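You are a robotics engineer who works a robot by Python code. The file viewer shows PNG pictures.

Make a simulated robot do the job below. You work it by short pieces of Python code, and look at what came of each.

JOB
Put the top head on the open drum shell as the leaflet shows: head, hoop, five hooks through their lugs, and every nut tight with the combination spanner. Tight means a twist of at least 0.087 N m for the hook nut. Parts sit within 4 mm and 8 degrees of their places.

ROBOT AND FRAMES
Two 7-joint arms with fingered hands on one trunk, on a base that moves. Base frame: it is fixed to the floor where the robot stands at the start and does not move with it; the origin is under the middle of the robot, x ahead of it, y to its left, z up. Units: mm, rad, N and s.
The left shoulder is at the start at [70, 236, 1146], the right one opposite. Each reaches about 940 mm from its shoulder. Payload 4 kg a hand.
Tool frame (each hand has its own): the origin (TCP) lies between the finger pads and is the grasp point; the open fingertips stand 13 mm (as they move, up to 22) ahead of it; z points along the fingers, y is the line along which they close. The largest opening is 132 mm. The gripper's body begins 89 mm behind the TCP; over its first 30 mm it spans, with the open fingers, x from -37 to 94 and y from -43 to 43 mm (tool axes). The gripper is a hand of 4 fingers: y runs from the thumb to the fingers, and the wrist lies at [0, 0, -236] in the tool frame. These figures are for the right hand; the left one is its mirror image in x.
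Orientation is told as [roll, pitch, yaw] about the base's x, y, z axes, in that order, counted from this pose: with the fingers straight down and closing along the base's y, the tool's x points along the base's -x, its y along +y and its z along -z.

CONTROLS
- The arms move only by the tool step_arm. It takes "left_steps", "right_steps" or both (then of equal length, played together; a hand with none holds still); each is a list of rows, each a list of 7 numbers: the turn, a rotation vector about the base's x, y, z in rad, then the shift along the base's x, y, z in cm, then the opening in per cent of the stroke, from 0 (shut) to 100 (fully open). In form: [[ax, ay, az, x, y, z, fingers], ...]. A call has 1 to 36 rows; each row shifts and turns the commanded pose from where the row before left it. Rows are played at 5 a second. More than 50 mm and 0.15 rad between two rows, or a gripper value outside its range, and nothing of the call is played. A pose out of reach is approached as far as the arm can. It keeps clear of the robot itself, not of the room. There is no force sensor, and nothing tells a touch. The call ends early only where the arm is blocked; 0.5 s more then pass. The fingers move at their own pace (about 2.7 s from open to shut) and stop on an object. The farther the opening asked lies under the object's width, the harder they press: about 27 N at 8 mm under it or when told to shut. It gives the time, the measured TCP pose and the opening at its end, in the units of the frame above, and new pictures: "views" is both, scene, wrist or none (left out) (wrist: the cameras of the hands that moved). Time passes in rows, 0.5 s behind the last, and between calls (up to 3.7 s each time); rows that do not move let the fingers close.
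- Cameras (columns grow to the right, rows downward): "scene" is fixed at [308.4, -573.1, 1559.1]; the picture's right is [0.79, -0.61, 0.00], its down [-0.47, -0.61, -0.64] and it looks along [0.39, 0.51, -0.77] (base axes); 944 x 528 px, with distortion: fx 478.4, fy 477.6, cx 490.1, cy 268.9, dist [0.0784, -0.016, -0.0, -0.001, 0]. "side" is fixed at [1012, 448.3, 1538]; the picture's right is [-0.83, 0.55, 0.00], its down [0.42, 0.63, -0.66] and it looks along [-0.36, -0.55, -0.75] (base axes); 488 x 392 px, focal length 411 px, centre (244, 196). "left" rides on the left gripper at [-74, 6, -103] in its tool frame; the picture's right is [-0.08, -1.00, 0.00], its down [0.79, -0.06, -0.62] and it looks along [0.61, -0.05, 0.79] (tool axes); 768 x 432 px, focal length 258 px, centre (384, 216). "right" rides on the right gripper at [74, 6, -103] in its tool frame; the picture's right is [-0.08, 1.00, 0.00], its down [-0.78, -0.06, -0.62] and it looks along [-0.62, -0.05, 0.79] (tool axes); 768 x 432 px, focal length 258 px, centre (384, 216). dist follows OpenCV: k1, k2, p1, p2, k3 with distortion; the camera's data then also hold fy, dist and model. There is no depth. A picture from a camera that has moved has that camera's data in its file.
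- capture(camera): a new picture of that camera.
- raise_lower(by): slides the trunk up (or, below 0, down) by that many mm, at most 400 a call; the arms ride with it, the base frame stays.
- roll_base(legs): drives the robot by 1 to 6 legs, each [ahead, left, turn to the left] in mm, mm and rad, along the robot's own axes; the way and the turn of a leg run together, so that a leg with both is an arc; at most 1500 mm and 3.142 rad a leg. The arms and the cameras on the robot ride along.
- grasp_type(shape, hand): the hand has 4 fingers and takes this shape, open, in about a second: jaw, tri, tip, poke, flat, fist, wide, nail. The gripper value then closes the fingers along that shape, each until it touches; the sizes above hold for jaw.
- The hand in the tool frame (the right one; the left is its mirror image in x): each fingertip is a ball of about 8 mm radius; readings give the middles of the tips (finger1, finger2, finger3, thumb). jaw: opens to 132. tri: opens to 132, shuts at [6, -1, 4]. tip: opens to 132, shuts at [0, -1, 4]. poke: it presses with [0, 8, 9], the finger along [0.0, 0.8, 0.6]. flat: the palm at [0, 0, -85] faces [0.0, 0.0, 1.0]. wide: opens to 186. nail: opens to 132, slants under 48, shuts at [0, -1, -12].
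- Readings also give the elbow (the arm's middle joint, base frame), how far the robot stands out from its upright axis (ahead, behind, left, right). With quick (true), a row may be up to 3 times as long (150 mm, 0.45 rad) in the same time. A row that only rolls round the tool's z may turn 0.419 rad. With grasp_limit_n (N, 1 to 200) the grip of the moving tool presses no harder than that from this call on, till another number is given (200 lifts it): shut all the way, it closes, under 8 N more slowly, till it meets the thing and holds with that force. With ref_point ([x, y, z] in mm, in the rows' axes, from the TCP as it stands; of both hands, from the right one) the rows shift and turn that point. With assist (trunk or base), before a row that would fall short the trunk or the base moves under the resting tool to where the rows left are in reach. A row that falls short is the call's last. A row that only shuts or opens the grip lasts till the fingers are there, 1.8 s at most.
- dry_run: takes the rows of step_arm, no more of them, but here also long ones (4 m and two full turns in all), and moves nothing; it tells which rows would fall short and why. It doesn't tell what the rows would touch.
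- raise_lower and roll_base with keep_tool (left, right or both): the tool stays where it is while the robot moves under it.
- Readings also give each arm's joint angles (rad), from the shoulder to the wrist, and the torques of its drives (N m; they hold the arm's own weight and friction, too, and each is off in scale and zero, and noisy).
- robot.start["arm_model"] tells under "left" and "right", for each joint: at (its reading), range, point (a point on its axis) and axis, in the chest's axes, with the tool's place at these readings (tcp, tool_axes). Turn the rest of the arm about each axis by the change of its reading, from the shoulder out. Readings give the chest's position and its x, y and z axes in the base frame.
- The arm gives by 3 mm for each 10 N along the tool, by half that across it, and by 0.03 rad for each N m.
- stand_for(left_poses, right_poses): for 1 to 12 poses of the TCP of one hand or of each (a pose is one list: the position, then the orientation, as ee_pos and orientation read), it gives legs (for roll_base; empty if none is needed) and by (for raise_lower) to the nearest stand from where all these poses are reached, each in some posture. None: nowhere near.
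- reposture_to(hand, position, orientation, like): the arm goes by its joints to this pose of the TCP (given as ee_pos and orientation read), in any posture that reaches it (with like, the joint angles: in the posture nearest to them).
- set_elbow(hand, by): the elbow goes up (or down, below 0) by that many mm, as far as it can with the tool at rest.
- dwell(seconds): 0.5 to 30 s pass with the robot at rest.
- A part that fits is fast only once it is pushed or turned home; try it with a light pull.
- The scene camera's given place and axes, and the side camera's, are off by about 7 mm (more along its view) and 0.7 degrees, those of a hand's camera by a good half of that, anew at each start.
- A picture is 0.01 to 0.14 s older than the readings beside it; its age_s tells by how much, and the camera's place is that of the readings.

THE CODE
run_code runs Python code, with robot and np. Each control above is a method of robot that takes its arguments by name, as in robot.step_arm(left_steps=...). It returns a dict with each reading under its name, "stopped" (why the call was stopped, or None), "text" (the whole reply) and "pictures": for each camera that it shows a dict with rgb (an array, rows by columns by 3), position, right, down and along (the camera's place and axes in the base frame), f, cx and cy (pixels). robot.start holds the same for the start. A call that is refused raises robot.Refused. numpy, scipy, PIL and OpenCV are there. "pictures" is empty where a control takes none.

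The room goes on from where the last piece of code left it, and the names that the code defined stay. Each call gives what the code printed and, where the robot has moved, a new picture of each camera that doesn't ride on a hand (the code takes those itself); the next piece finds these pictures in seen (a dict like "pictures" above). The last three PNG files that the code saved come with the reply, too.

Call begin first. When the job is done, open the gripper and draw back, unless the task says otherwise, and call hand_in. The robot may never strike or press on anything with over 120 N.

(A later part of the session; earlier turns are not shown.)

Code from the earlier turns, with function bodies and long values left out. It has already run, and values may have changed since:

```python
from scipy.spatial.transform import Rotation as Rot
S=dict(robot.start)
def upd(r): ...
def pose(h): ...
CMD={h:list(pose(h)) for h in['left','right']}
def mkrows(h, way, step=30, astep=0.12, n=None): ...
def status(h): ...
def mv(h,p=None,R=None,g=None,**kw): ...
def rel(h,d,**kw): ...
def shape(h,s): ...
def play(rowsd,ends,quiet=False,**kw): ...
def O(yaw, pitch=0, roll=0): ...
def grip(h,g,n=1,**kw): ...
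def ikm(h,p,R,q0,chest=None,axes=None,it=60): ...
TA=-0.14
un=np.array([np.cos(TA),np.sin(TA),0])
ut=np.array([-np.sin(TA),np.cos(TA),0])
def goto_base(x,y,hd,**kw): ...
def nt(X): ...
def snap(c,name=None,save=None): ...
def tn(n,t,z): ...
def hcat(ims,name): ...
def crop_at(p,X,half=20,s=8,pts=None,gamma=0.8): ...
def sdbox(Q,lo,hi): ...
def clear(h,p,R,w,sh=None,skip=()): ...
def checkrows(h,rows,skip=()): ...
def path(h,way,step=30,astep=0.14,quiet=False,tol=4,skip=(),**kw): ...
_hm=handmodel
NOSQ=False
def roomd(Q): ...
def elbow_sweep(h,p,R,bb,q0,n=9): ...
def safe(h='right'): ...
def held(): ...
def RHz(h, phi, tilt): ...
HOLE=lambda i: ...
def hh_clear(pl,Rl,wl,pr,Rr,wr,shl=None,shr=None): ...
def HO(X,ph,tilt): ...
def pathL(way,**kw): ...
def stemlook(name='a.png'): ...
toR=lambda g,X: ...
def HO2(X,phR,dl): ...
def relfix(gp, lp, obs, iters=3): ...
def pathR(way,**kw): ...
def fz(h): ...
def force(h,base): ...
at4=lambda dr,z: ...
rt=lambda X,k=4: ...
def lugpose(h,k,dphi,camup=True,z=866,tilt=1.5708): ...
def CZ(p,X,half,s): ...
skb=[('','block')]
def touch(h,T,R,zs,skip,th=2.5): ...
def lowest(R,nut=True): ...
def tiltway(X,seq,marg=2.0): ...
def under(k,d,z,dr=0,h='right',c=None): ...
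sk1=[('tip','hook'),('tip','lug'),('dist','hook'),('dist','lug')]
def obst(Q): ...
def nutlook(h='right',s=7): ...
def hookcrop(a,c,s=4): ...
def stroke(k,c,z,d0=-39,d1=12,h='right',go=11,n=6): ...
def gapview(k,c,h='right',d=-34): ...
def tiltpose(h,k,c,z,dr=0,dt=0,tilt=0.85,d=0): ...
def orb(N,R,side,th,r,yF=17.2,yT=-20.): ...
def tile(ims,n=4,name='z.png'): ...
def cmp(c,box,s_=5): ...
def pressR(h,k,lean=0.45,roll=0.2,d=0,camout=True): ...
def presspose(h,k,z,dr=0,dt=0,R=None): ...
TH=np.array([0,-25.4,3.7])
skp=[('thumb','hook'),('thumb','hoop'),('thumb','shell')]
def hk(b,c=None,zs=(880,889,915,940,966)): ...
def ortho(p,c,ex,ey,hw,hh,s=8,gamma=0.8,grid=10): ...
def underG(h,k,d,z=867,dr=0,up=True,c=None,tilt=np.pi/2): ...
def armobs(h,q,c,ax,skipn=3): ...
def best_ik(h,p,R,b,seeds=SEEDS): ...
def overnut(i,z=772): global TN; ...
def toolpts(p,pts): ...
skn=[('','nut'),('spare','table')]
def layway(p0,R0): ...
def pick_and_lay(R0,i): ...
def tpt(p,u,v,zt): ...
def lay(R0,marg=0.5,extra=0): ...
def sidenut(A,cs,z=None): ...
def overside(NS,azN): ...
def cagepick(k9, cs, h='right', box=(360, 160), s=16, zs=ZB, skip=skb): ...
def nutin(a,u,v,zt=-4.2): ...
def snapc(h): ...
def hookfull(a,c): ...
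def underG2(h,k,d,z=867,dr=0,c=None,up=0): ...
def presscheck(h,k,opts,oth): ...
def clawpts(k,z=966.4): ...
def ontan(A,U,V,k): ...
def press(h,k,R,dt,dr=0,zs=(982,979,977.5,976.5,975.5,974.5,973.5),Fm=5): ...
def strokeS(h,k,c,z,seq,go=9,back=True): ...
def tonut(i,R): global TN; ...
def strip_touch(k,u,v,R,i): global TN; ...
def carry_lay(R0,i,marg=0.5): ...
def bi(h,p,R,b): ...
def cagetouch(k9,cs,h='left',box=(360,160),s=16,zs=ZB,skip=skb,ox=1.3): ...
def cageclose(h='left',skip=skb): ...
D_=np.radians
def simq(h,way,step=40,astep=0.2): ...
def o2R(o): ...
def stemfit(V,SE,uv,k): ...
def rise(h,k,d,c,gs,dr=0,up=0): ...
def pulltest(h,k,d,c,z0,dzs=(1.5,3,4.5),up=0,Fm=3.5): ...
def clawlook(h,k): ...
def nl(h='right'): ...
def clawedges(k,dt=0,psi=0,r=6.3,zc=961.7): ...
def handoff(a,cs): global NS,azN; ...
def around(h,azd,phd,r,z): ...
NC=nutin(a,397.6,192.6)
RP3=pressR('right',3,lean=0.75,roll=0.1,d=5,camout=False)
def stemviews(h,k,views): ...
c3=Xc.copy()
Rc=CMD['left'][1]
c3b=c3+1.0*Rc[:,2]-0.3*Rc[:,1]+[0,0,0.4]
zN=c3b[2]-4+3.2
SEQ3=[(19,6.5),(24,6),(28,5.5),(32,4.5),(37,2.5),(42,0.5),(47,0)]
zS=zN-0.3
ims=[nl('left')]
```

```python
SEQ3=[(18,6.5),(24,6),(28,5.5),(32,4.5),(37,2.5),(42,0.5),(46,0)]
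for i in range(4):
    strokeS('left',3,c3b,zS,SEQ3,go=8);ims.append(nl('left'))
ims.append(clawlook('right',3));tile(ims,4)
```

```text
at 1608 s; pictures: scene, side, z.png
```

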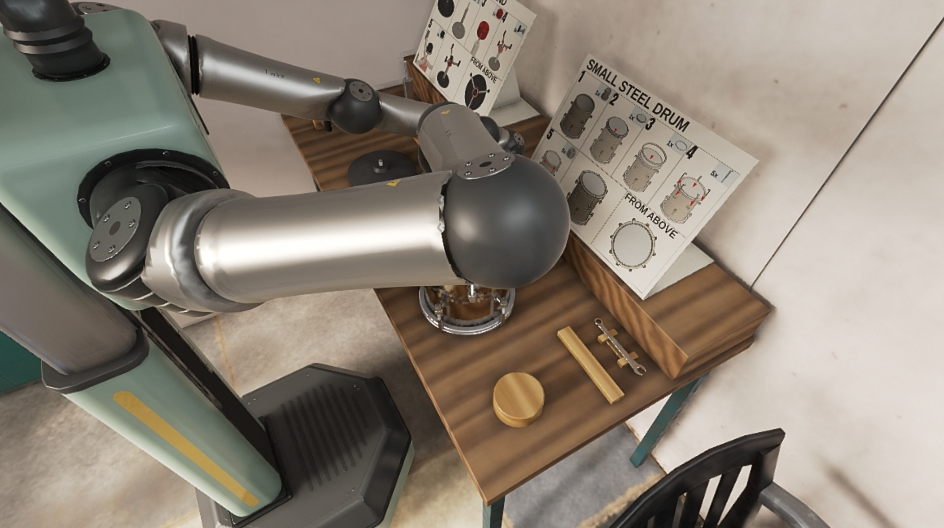

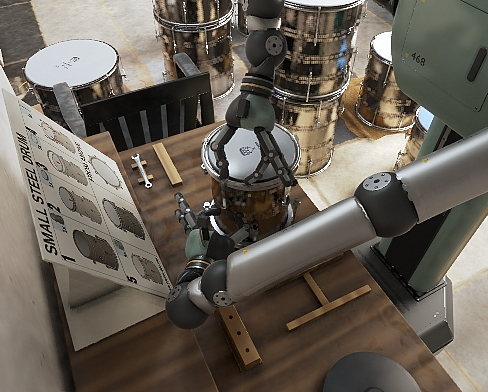

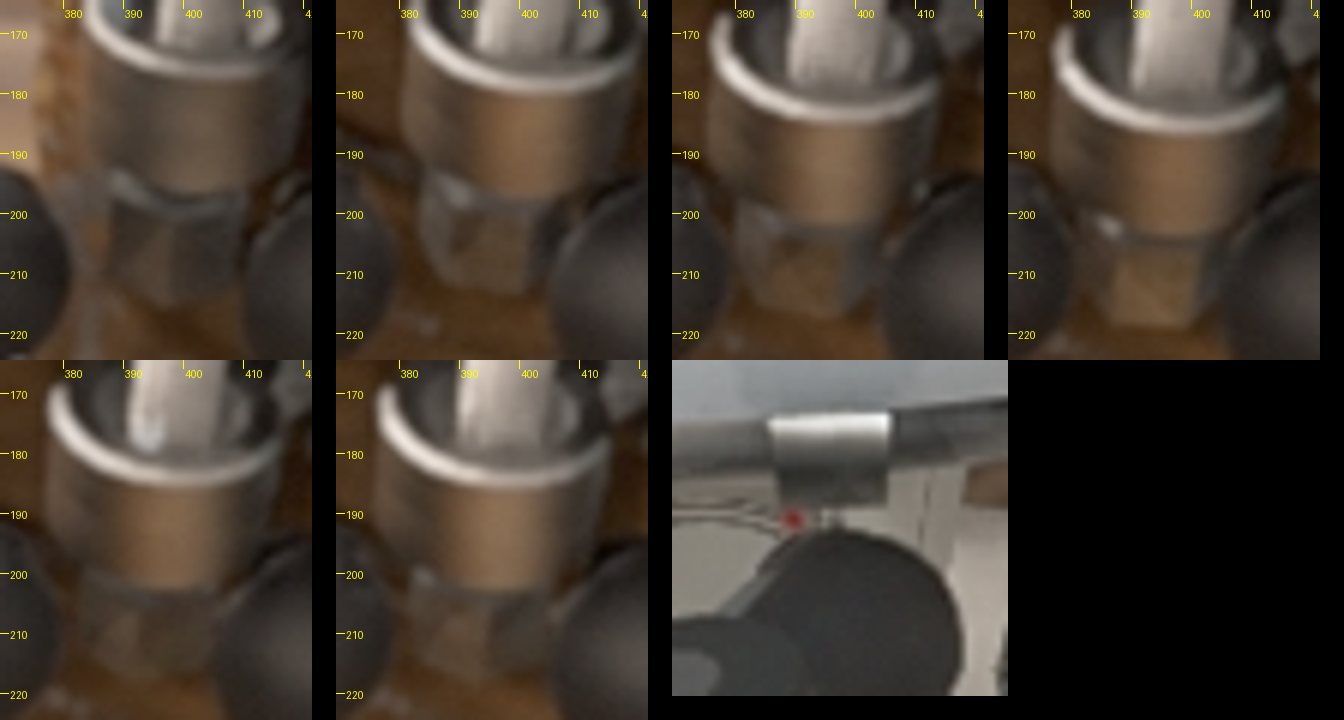

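```python
strokeS('left',3,c3b,zS-0.7,SEQ3,go=8,back=False)
a=pulltest('left',3,46,c3b,zS-0.7,(1.3,2.5,3.7,4.7),0,6)
```

```text
0.3 [-2.4  1.8  1.7] 4.3 [-0. -0. -0.]
1.3 [-2.3  1.7  2.6] 4.3 [-1.2  0.7  1.3]
2.5 [-3.   2.4  3. ] 4.3 [-2.3  2.   1.8]
3.7 [-2.4  1.4  3.3] 4.3 [-2.1  2.6  3.2]
4.7 [-2.7  1.9  3.7] 4.3 [-3.3  4.1  3.5]
at 1612 s; pictures: scene, side, z.png
```

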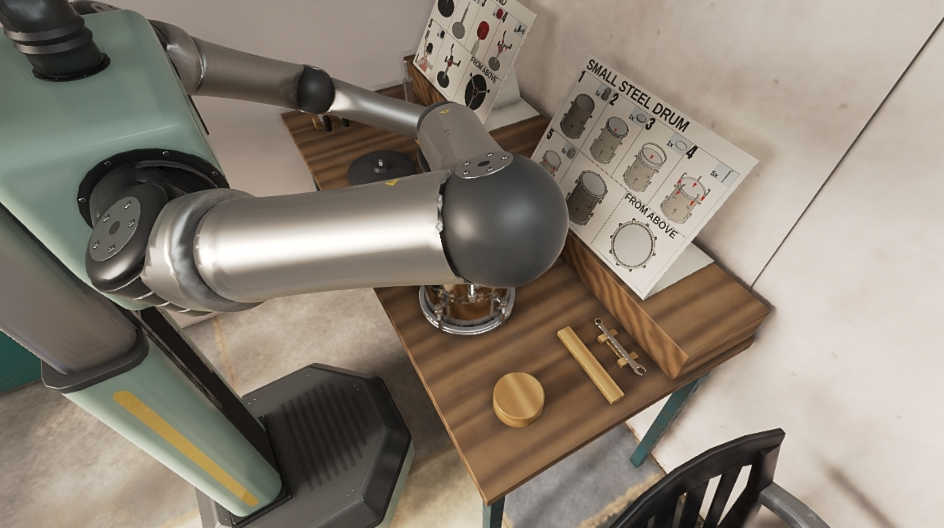

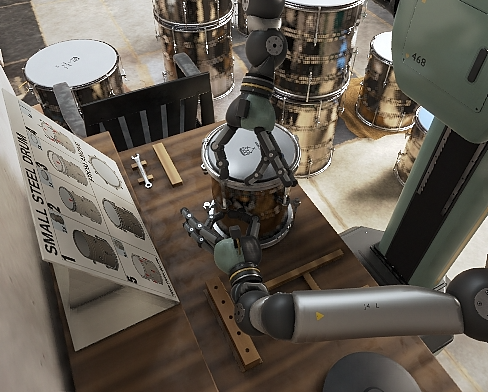

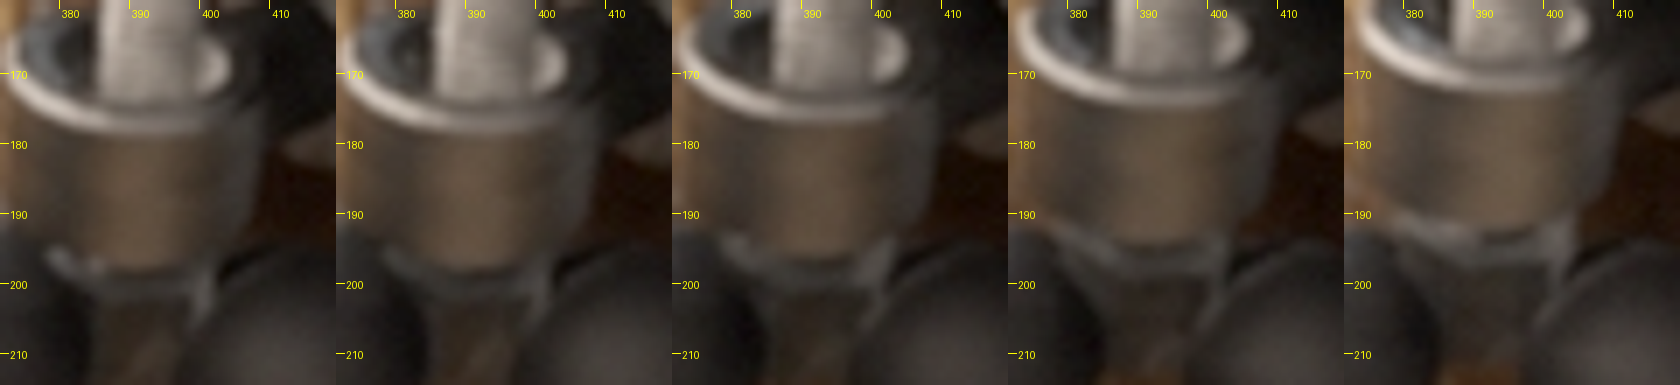

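```python
import time, inspect
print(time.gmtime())
print(status())
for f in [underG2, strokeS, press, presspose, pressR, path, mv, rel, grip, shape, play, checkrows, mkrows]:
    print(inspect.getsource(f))
```

```text
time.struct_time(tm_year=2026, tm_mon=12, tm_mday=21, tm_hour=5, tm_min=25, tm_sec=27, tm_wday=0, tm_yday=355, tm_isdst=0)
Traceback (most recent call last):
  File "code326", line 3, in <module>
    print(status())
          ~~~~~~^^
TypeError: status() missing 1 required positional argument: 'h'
at 1612 s; pictures: none, as the robot has not moved
```

```python
status('left'); status('right')
```

```text
at 1612 s; pictures: none, as the robot has not moved
```

```python
print(status('left'));print(status('right'));print(S['robot x, y, heading'],zS,c3b)
print(sk1,skb,skn,skp,NC,TH)
P=lambda d,z,dr,up,g:(*underG2('left',3,d,z,dr,c3b,up),g)
zc=(CMD['left'][0]+CMD['left'][1]@NC);print(zc)
way=[P(46,zc[2]+2.5,0,0,0),P(46,zc[2]+2.5,0,0,8),P(46,zc[2]+2.5,0,0,8)]
for w in [way]:
    rows,e=mkrows('left',w,10,0.1);print(checkrows('left',rows,sk1+[('spare','low')]))
way2=way+[P(43,zc[2]+2.5,8,0,8),P(40,zc[2]+3,20,2,8),P(40,864,40,3,8)]
rows,e=mkrows('left',way2,10,0.1);print(checkrows('left',rows,sk1+[('spare','low')]))
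```

```text
left p=[749.4 -22.3 869.3] o=[ 1.287 -1.567  3.101] w=4.3 err=[-2.4  1.8  3.7] aerr=[-0.    -0.004  0.011] q=[ 0.97  0.4  -1.32  1.08 -0.67  1.01  2.1 ]
right p=[731.2  -1.3 982.3] o=[ 0.086 -0.759  0.529] w=32.1 err=[1.9 1.9 8.8] aerr=[-0.004 -0.013 -0.001] q=[ 2.12  0.8  -2.15  2.31 -0.59 -0.32  0.71]
[215.4, 110.7, -0.095] 871.7660988582302 [751.718 -19.634 872.866]
[('tip', 'hook'), ('tip', 'lug'), ('dist', 'hook'), ('dist', 'lug')] [('', 'block')] [('', 'nut'), ('spare', 'table')] [('thumb', 'hook'), ('thumb', 'hoop'), ('thumb', 'shell')] [-0.81  -1.599 -4.2  ] [  0.  -25.4   3.7]
[751.718 -19.634 866.366]
(0.5, 'thumbdist', 'shell', 1)
(0.5, 'thumbdist', 'shell', 1)
at 1612 s; pictures: none, as the robot has not moved
```

```python
path('left',way2,step=10,astep=0.1,skip=sk1+[('spare','low')],tol=0.2)
a=snap('left');im=crop_at(a,np.r_[c3b[:2],872],45,8);im.save('z.png')
```

```text
clr (0.5, 'thumbdist', 'shell', 1)
left p=[767.6  13.8 863.2] o=[ 0.042 -1.523 -2.042] w=10.5 err=[-0.8  1.7  0.2] aerr=[-0.005  0.     0.011] q=[ 1.13  0.35 -1.54  0.88 -0.72  1.25  2.04]
at 1616 s; pictures: scene, side, z.png
```

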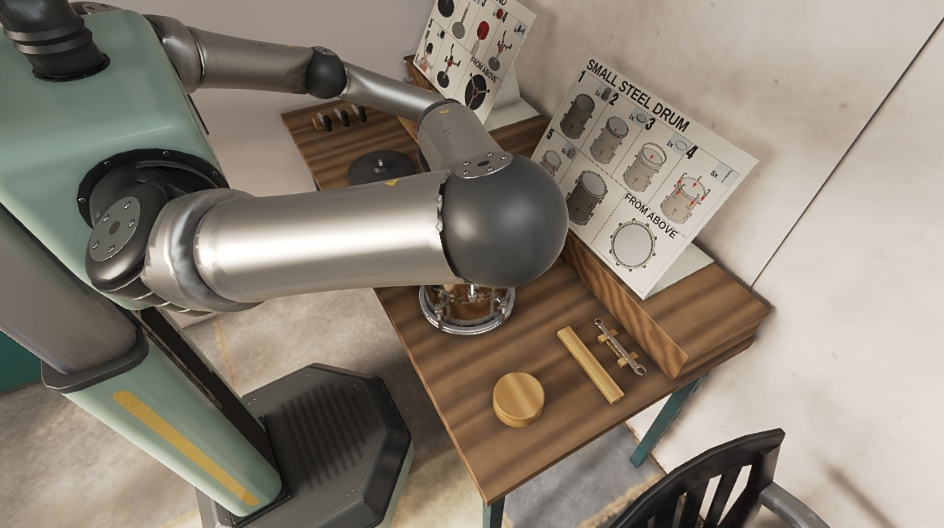

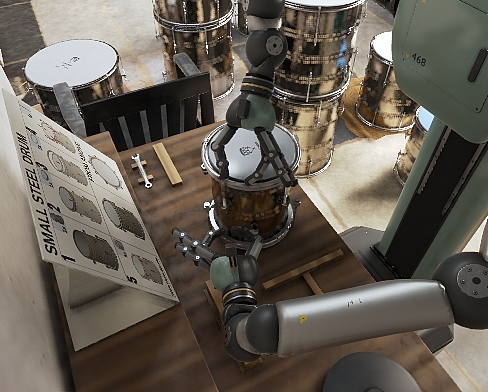

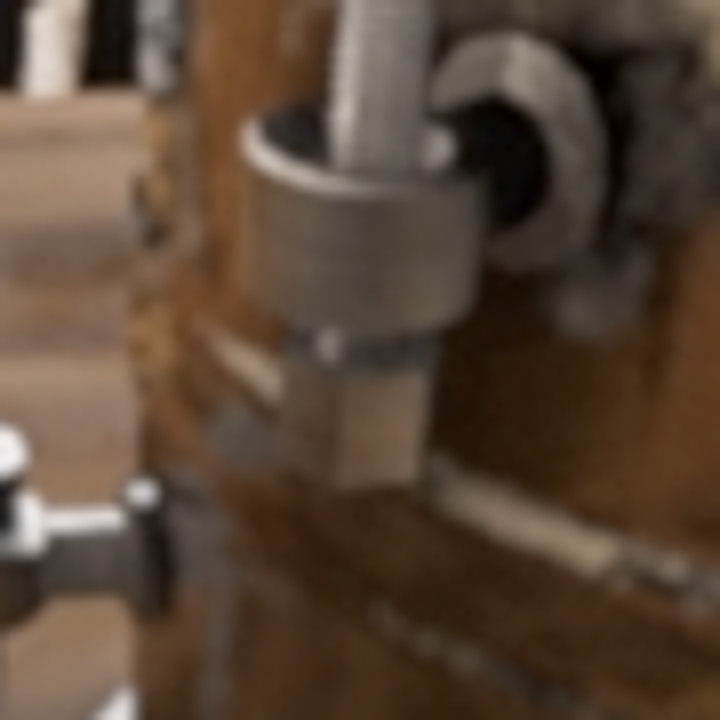

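```python
import linecache
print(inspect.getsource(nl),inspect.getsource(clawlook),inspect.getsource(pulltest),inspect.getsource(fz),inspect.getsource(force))
q0=np.array(S['left_joint angles'])
for up in (0,6,9,12,15):
    q=q0.copy();out=[]
    for d in (46,35,25,15,5,-5):
        p,R=underG2('left',3,d,zS-0.7,0,c3b,up);q,m,j=ikm('left',p,R,q)
        out.append((d,clear('left',p,R,10,skip=sk1),round(float(m),2),j,armobs('left',q,None,None)[:2],hh_clear(p,R,10,*pose('right'),32)[0]))
    print(up);[print('   ',o) for o in out]
```

```text
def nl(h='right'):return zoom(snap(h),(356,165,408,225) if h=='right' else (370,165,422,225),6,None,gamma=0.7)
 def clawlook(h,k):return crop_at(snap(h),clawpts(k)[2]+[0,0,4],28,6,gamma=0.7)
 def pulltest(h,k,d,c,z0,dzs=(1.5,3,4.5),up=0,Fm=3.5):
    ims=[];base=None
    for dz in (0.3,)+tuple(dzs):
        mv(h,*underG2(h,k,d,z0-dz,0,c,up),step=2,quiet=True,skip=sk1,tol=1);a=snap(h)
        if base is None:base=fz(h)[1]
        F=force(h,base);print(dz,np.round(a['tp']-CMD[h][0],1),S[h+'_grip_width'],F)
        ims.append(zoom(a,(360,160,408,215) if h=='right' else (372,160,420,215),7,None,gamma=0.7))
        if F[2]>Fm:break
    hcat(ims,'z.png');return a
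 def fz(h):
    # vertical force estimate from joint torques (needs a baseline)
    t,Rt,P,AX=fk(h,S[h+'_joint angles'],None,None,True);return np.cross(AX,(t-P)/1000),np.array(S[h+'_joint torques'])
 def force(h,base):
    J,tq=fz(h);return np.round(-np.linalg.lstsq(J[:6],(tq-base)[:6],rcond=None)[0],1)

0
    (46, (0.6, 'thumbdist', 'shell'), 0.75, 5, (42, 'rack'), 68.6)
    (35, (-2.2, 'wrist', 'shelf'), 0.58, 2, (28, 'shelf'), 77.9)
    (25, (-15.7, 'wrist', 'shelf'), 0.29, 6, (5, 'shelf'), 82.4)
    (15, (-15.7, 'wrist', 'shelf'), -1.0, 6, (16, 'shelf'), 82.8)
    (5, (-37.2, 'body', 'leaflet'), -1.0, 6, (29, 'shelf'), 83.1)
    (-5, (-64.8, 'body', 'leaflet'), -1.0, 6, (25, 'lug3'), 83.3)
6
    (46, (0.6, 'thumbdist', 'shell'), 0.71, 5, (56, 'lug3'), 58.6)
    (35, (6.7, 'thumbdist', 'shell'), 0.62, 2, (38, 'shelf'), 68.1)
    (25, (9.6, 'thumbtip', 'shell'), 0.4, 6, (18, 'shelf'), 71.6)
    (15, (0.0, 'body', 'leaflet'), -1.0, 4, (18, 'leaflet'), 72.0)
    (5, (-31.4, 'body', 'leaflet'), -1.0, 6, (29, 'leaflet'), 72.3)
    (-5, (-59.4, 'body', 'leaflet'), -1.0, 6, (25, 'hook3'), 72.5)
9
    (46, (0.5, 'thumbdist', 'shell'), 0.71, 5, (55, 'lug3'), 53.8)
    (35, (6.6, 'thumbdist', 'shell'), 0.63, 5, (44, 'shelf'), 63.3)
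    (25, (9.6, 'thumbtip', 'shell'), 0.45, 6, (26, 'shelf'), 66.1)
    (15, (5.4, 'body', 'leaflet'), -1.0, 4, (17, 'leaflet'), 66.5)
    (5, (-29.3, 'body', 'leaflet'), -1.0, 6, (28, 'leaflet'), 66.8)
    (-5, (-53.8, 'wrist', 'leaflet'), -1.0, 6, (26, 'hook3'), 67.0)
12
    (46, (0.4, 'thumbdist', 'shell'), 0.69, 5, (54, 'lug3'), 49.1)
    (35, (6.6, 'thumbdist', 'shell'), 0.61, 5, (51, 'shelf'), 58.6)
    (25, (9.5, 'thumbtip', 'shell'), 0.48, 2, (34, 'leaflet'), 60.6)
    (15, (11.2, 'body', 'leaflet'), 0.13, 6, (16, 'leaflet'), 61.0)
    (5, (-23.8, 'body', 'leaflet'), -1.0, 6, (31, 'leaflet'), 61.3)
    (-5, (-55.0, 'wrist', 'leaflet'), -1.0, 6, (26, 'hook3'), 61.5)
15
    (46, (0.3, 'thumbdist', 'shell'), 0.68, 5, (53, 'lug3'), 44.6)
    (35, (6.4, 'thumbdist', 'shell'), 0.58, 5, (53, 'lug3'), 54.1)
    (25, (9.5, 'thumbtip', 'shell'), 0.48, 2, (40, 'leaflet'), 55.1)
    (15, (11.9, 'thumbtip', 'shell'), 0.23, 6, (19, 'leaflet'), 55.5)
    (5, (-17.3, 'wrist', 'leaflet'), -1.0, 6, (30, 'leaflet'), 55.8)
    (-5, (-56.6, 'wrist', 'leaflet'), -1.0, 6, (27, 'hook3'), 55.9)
at 1616 s; pictures: none, as the robot has not moved
```

```python
zT=zS-0.5
path('left',[P(40,zT,20,2,8),P(40,zT,8,1,8),P(40,zT,0,1,8)]+[P(d,zT,0,up,8) for d,up in SEQ3[-3::-1]],step=6,astep=0.1,skip=sk1+[('spare','low')],tol=0.2)
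ims=[nl('left')];print(np.round(pose('left')[0]-CMD['left'][0],1))
tile(ims+[clawlook('right',3)],2)
```

```text
clr (4.1, 'thumbdist', 'shell', 8)
left p=[750.3 -24.5 869.6] o=[ 0.001 -1.457 -2.383] w=10.5 err=[ 0.5 -0.9 -0.4] aerr=[ 0.    -0.     0.013] q=[ 1.18 -0.12 -2.    0.18 -0.05  1.87  2.56]
[ 0.5 -0.9 -0.4]
at 1619 s; pictures: scene, side, z.png
```

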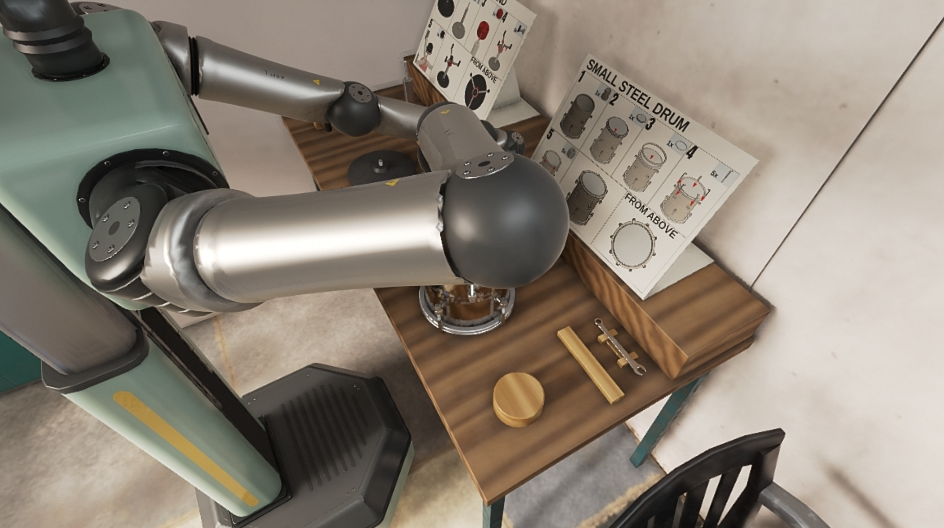

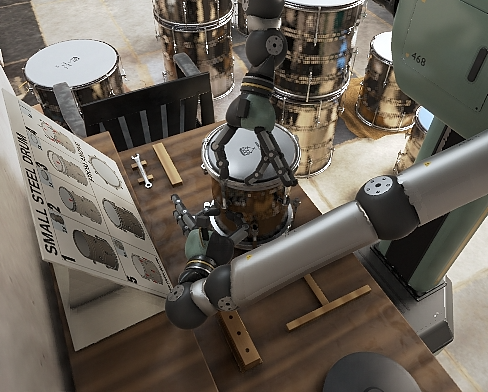

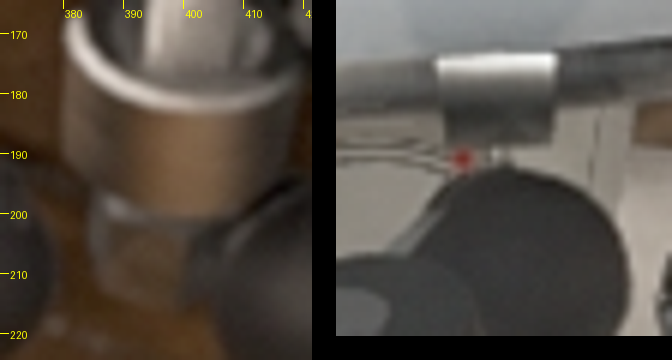

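```python
for i in range(7):
    strokeS('left',3,c3b,zT,SEQ3,go=9);ims.append(nl('left'))
tile(ims,4);print(status('left'))
```

```text
REFUSED clearance (0.2, 'thumbdist', 'shell', 7)
Traceback (most recent call last):
  File "code334", line 2, in <module>
    strokeS('left',3,c3b,zT,SEQ3,go=9);ims.append(nl('left'))
    ~~~~~~~^^^^^^^^^^^^^^^^^^^^^^^^^^^
  File "code271", line 5, in strokeS
    return path(h,way,step=50,astep=0.1499,quiet=True,skip=sk1+[('spare','low')],tol=0.3,grasp_limit_n=5)
  File "code63", line 67, in path
    if c[0]<tol:print('REFUSED clearance',c);raise Stop()
                                             ^^^^^^^^^^^^
Stop
at 1625 s; pictures: scene, side
```

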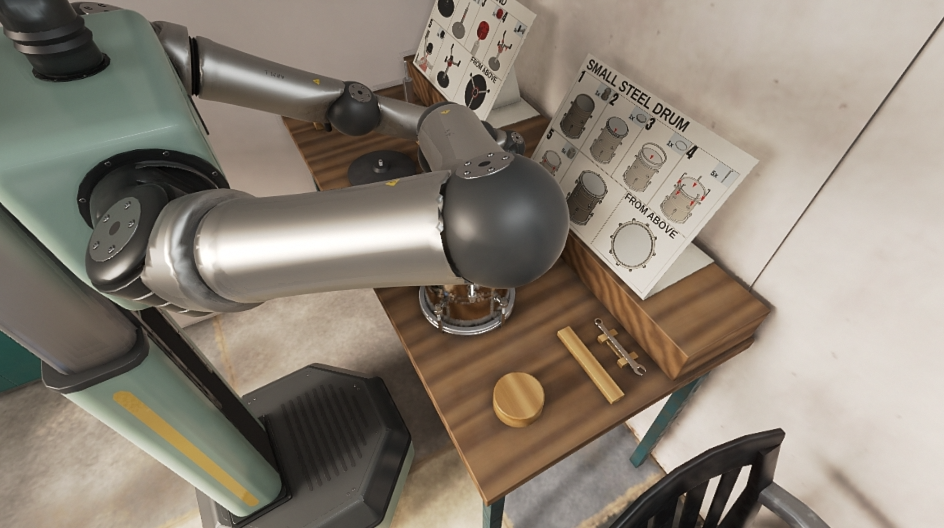

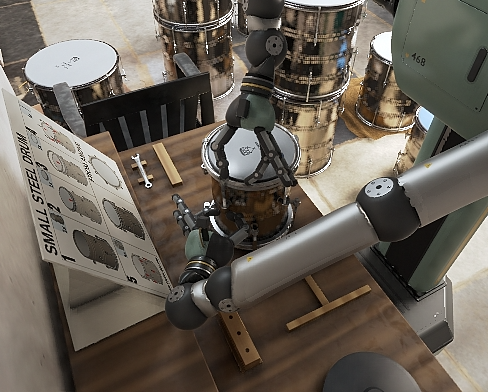

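```python
grip('left',8,2)
for i in range(6):
    strokeS('left',3,c3b,zT,SEQ3,go=8);ims.append(nl('left'))
tile(ims,4);print(status('left'))
```

```text
left p=[750.2 -23.8 870.6] o=[-0.005 -1.464 -2.377] w=9.8 err=[ 0.4 -0.2  0.6] aerr=[-0.004  0.005  0.013] q=[ 1.18 -0.1  -2.    0.2  -0.04  1.87  2.58]
at 1657 s; pictures: scene, side, z.png
```

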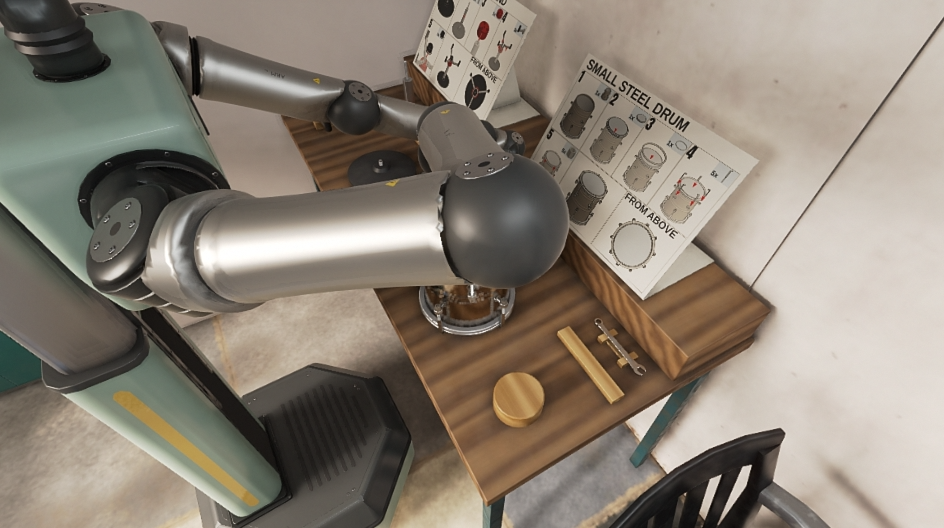

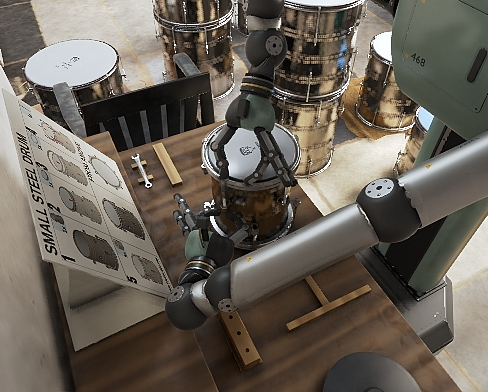

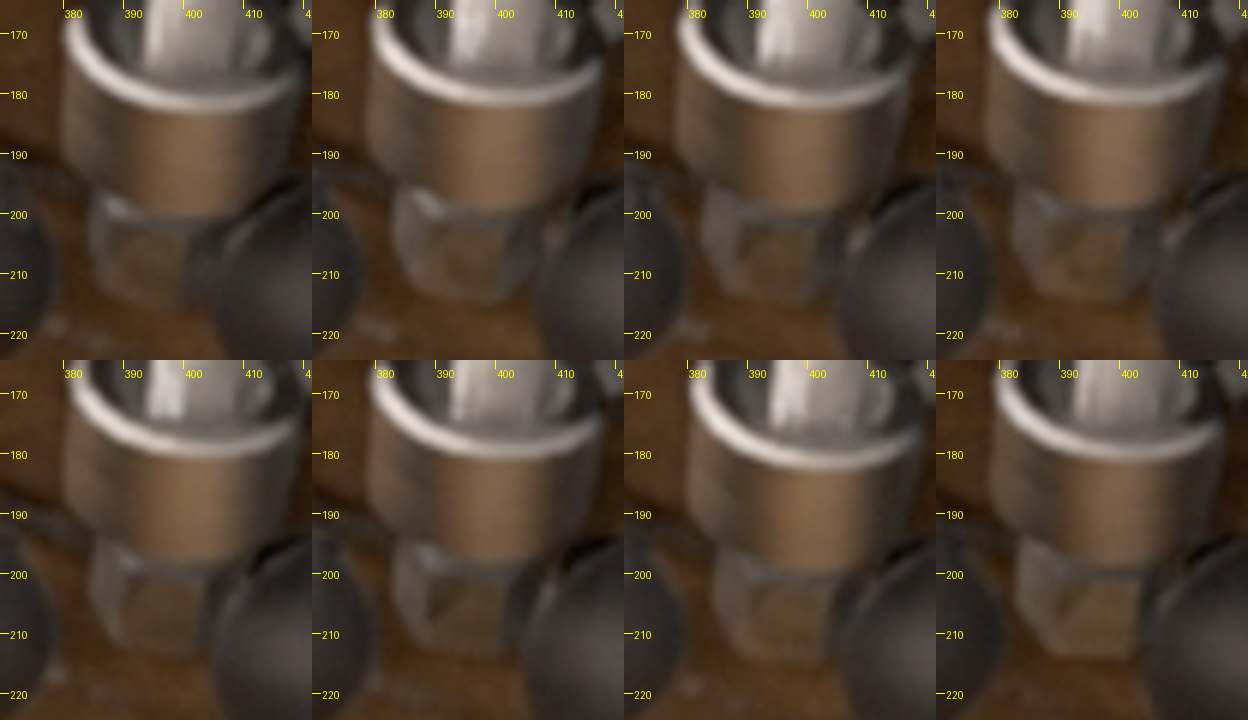

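```python
skq=sk1+[('spare','low')]
path('left',[P(24,zT,0,6,8),P(28,zT,4,5.5,8),P(32,zT,12,4.5,8),P(38,864,25,3,8),P(45,864,40,3,8)],step=6,astep=0.1,skip=skq,tol=0.2)
a=snap('left');crop_at(a,np.r_[c3b[:2],872],45,8).save('z.png')
pathR([presspose('right',3,985,dr=-0.3,dt=-1.4,R=RP3)],step=4,skip=skp,tol=0)
pathR([presspose('right',3,1025,R=RP3)],step=15,skip=skp);upd(robot.dwell(seconds=0.5));a1=snap('right')
crop_at(a1,clawpts(3)[2],24,14,gamma=0.7,pts=clawedges(3,r=7.2,zc=960)).save('y.png')
wayL=[(np.array([765,35,875.]),RHz('left',D_(253),1.26)),(np.array([760,60,910.]),RHz('left',D_(250),.8)),(np.array([750,90,960.]),RHz('left',D_(244),.4)),(np.array([730,130,1000.]),O(D_(236)))]
print(simq('left',wayL));pathL(wayL,step=25,astep=0.13)
```

```text
clr (5.7, 'wrist', 'shelf', 6)
left p=[763.7  12.7 862.7] o=[-0.02  -1.52  -1.895] w=9.5 err=[-1.9 -0.8 -0.3] aerr=[-0.001  0.001  0.009] q=[ 1.09  0.48 -1.56  1.11 -0.39  1.11  2.32]
hand-hand (97.8, 'thumbdist', 'fintip')
clr (4.2, 'fintip', 'hoop', 0)
right p=[729.3  -0.6 992.6] o=[ 0.097 -0.747  0.523] w=31.7 err=[0.  2.6 3.1] aerr=[-0.003  0.002  0.001] q=[ 2.15  0.8  -2.14  2.31 -0.62 -0.27  0.74]
hand-hand (107.9, 'cam', 'fintip')
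right p=[ 729.3    1.2 1032.7] o=[ 0.098 -0.749  0.519] w=32.0 err=[0.3 3.  3.2] aerr=[-0.002  0.    -0.002] q=[ 2.24  0.8  -2.1   2.31 -0.68 -0.18  0.82]
((0.34, 5, 10), (63, 'rack', 24), array([ 2.23,  0.28, -2.1 ,  1.77, -1.13,  0.56,  2.52]))
hand-hand (-6.9, 'cam', 'spare')
Traceback (most recent call last):
  File "code336", line 8, in <module>
    print(simq('left',wayL));pathL(wayL,step=25,astep=0.13)
                             ~~~~~^^^^^^^^^^^^^^^^^^^^^^^^^
  File "code143", line 6, in pathL
    if best[0]<kw.pop('hh',10):raise Stop()
                               ^^^^^^^^^^^^
Stop
at 1662 s; pictures: scene, side, z.png, y.png
```

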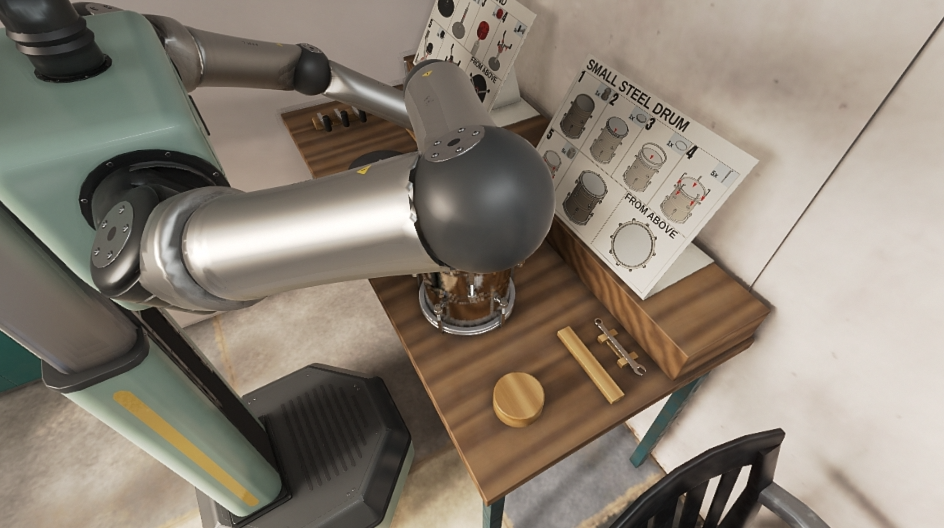

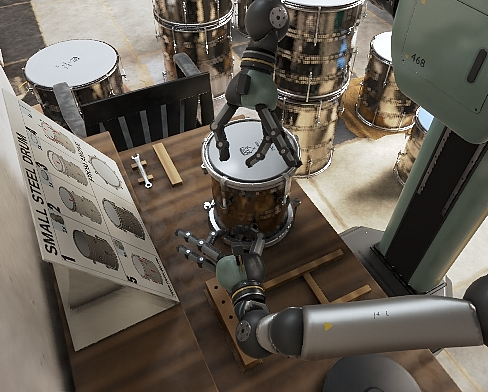

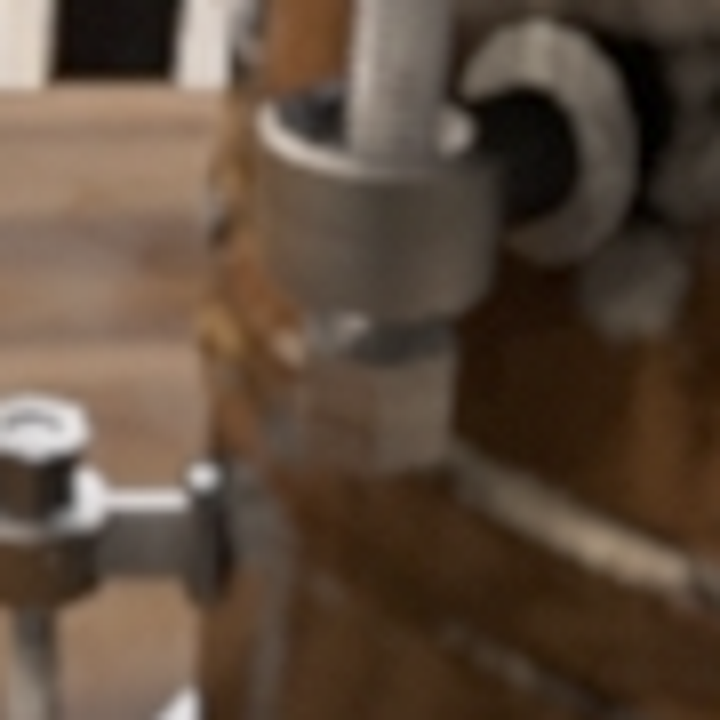

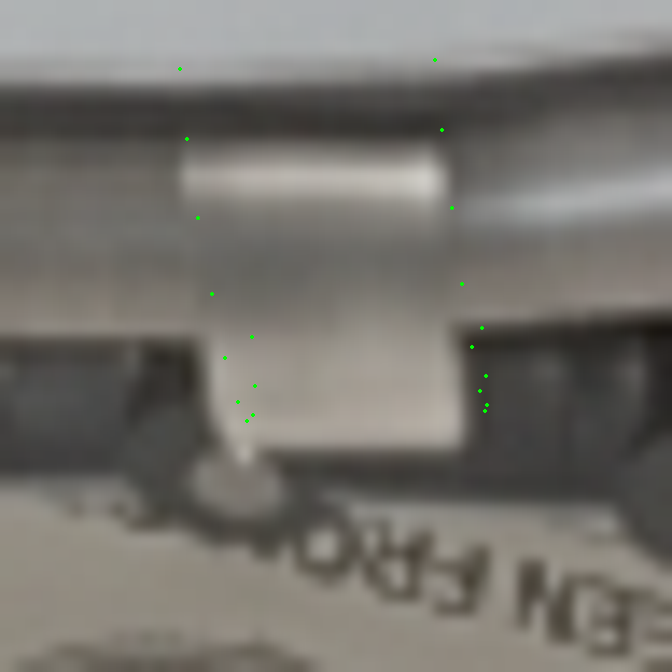

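```python
way=[presspose('right',3,1040,dr=-30,R=RP3),(np.array([640,-200,1060.]),O(D_(15))),(np.array([640,-300,1040.]),O(D_(0)))]
print(simq('right',way));pathR(way,step=35,skip=skp)
pathL(wayL,step=25,astep=0.13)
print(status('left'),status('right'))
```

```text
((0.06, 5, 8), (118, 'shell', 24), array([ 2.59,  0.93, -2.45,  1.94, -1.4 ,  0.51,  0.7 ]))
hand-hand (151.2, 'cam', 'fintip')
right p=[ 640.1 -297.  1042. ] o=[ 0.001 -0.002  0.002] w=32.0 err=[0.1 3.  2. ] aerr=[ 0.001 -0.002  0.002] q=[ 2.58  0.95 -2.41  1.96 -1.42  0.5   0.71]
hand-hand (231.6, 'cam', 'sparetip')
left p=[ 729.7  129.5 1000.9] o=[ 0.007 -0.002 -2.163] w=9.5 err=[-0.3 -0.5  0.9] aerr=[-0.006 -0.005  0.001] q=[ 2.15  0.32 -1.98  1.77 -1.25  0.49  2.49]
left p=[ 729.7  129.5 1000.9] o=[ 0.007 -0.002 -2.163] w=9.5 err=[-0.3 -0.5  0.9] aerr=[-0.006 -0.005  0.001] q=[ 2.15  0.32 -1.98  1.77 -1.25  0.49  2.49] right p=[ 640.  -295.6 1042.4] o=[ 0.001 -0.002  0.002] w=32.0 err=[0.  4.4 2.4] aerr=[ 0.001 -0.002  0.002] q=[ 2.58  0.94 -2.41  1.95 -1.42  0.5   0.71]
at 1668 s; pictures: scene, side
```

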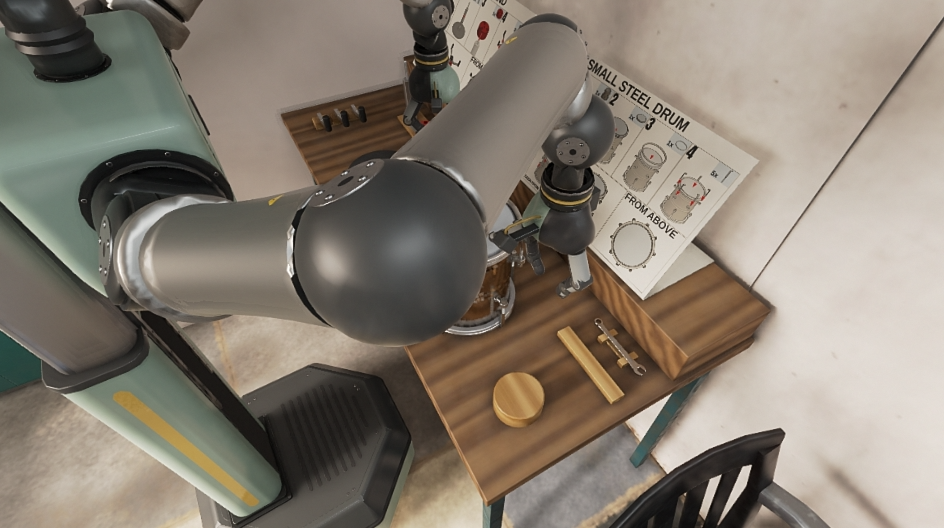

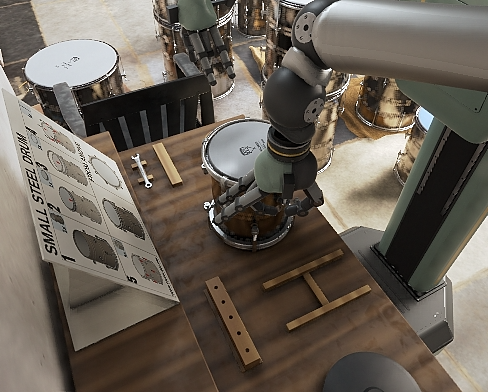

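```python
pathL([(np.array([640,300,1070.]),O(D_(200)))],step=35)
mv('right',[640,-220,1060],O(0))
goto_base(152,-117,0.0)
shape('right','wide')
for g in (100,90,82,76,70,64):
    grip('right',g,4,grasp_limit_n=200);p,R=pose('right');print(g,S['right_grip_width'],np.round((np.array(S['right_fingertips'])-p)@R,1).tolist())
print(status('right'),status('left'))
```

```text
hand-hand (263.5, 'cam', 'sparetip')
left p=[ 641.   300.5 1071.6] o=[ 0.013 -0.002 -2.794] w=9.5 err=[1.  0.5 1.6] aerr=[-0.013 -0.003 -0.001] q=[ 2.55  0.82 -2.11  2.23 -1.35  0.63  1.75]
right p=[ 641.8 -218.5 1063. ] o=[-0.001 -0.002  0.002] w=32.0 err=[1.8 1.5 3. ] aerr=[-0.001 -0.002  0.002] q=[ 2.55  0.81 -2.28  2.04 -1.37  0.58  0.95]
base None [150.6, -116.2, -0.01] [[559.1, 112.3, 1069.9], [606.0, -404.0, 1063.2]]
100 186.2 [[535.9, 561.2, 1072.7], [559.4, 561.6, 1073.4], [582.1, 560.6, 1068.0], [577.8, 357.9, 1078.1]]
90 168.6 [[537.0, 548.7, 1065.9], [559.7, 551.0, 1065.4], [583.1, 553.9, 1066.4], [577.2, 369.8, 1068.2]]
82 152.7 [[538.4, 541.9, 1060.7], [560.7, 544.4, 1061.0], [583.0, 546.4, 1061.4], [576.7, 374.8, 1063.0]]
76 139.4 [[537.9, 537.1, 1057.5], [561.4, 538.4, 1057.0], [584.1, 541.5, 1057.0], [575.9, 381.0, 1058.5]]
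70 128.9 [[538.0, 531.8, 1055.6], [561.8, 533.6, 1055.4], [584.9, 535.8, 1054.7], [575.1, 386.9, 1057.3]]
64 118.9 [[539.5, 525.5, 1054.2], [562.4, 527.8, 1054.1], [585.0, 529.6, 1055.2], [575.2, 391.9, 1056.6]]
right p=[ 605.9 -403.6 1062.8] o=[-0.003 -0.002  0.092] w=118.9 err=[-0.1  0.4 -0.4] aerr=[-0.002 -0.    -0.   ] q=[ 2.55  0.81 -2.28  2.04 -1.37  0.58  0.95] left p=[ 559.1  112.7 1069.8] o=[ 0.008 -0.004 -2.698] w=9.5 err=[ 0.   0.4 -0.1] aerr=[0. 0. 0.] q=[ 2.55  0.81 -2.11  2.23 -1.35  0.63  1.76]
at 1683 s; pictures: scene, side
```

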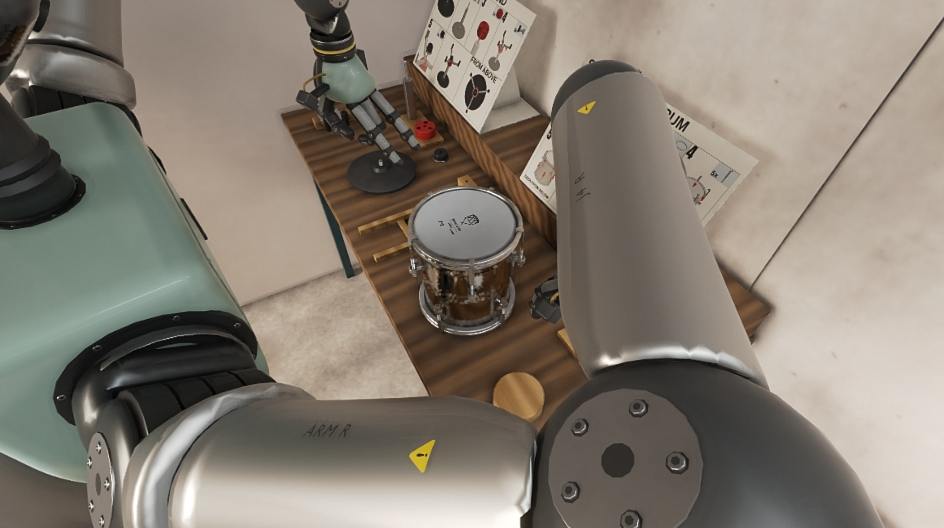

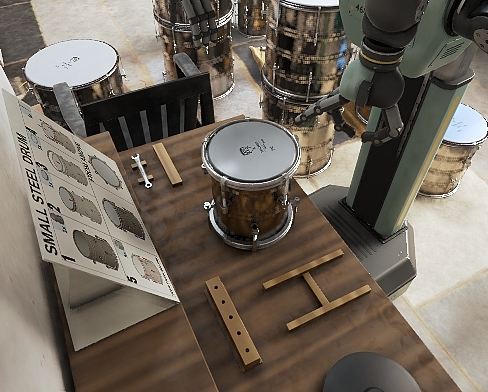

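```python
for g in (88,82,76,72):
    grip('right',g,4);print(g,S['right_grip_width'],S['right_fingertips'])
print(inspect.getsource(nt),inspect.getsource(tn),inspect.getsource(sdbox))
def handmodel(h,sh,w):
    return _hm(h,sh,max(w,14.1) if NOSQ and sh=='tip' else w)
grip('right',86,3)
Rw=Rot.from_rotvec(-0.1*ut).as_matrix()@O(TA);print(Rw[:,2]@un)
pW=848*un-226*ut+[0,0,850]
print(simq('right',[(pW+[-40,0,120],Rw),(pW,Rw)]))
path('right',[(pW+[-40,0,120],Rw),(pW,Rw)],step=35);upd(robot.dwell(seconds=0.5));a=snap('right',save='r.png')
```

```text
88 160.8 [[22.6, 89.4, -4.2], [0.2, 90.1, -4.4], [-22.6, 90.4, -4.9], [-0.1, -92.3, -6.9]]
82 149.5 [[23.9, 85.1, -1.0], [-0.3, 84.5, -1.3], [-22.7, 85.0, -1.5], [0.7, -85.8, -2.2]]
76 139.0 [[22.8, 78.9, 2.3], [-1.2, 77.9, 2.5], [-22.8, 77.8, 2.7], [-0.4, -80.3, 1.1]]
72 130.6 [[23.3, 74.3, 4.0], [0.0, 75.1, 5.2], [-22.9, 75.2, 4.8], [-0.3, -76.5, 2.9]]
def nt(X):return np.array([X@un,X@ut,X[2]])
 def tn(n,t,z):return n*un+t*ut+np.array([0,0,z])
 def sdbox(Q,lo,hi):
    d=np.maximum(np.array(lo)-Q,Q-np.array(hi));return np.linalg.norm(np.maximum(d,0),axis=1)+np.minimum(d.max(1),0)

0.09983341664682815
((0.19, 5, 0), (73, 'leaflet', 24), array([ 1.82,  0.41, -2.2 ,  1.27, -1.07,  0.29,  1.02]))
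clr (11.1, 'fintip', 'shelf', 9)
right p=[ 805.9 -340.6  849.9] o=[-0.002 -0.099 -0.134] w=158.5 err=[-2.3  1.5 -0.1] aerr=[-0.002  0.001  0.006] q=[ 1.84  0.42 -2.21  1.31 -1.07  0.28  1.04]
at 1694 s; pictures: scene, side, r.png
```

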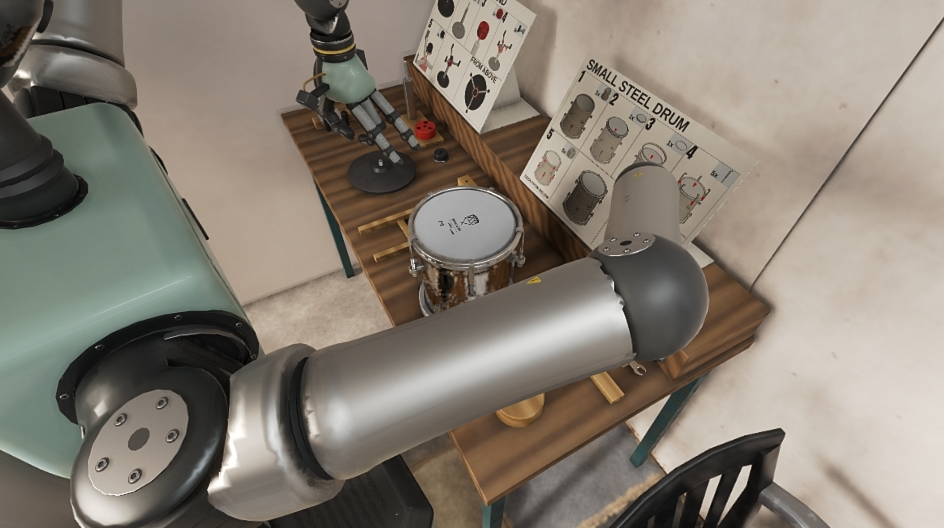

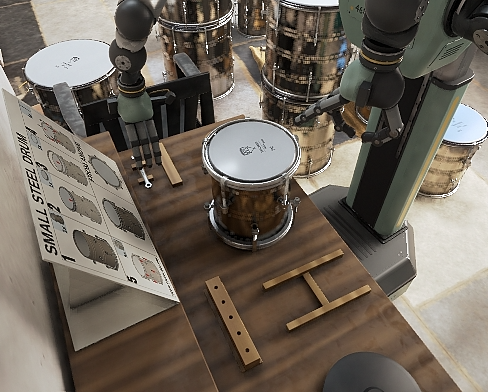

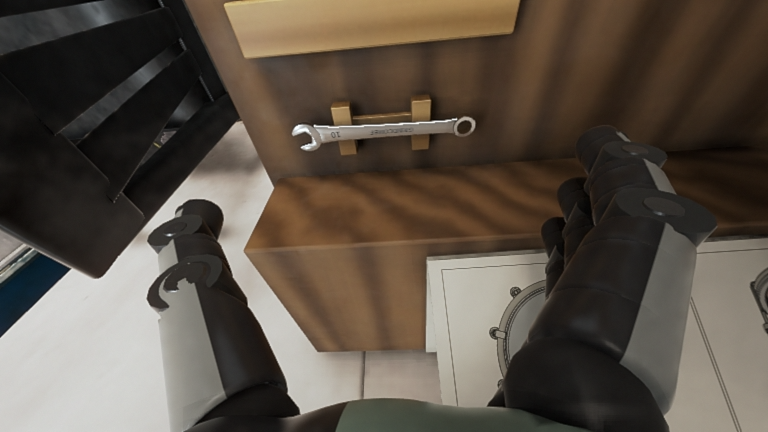

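```python
sp1=a
o1=ortho(a,tn(855.7,-226,756),ut,-un,90,35,s=7)
path('right',[(tn(846,-226,800),Rw)],step=15);upd(robot.dwell(seconds=0.5));sp2=snap('right',save='r.png')
o2=ortho(sp2,tn(855.7,-226,756),ut,-un,90,35,s=7);tile([o1,o2],1)
```

```text
clr (7.5, 'findist', 'shelf', 1)
right p=[ 805.8 -341.4  799.8] o=[-0.002 -0.099 -0.135] w=158.5 err=[-0.4  0.4 -0.2] aerr=[-0.002  0.001  0.005] q=[ 1.73  0.42 -2.17  1.26 -1.04  0.21  1.01]
at 1696 s; pictures: scene, side, r.png, z.png
```

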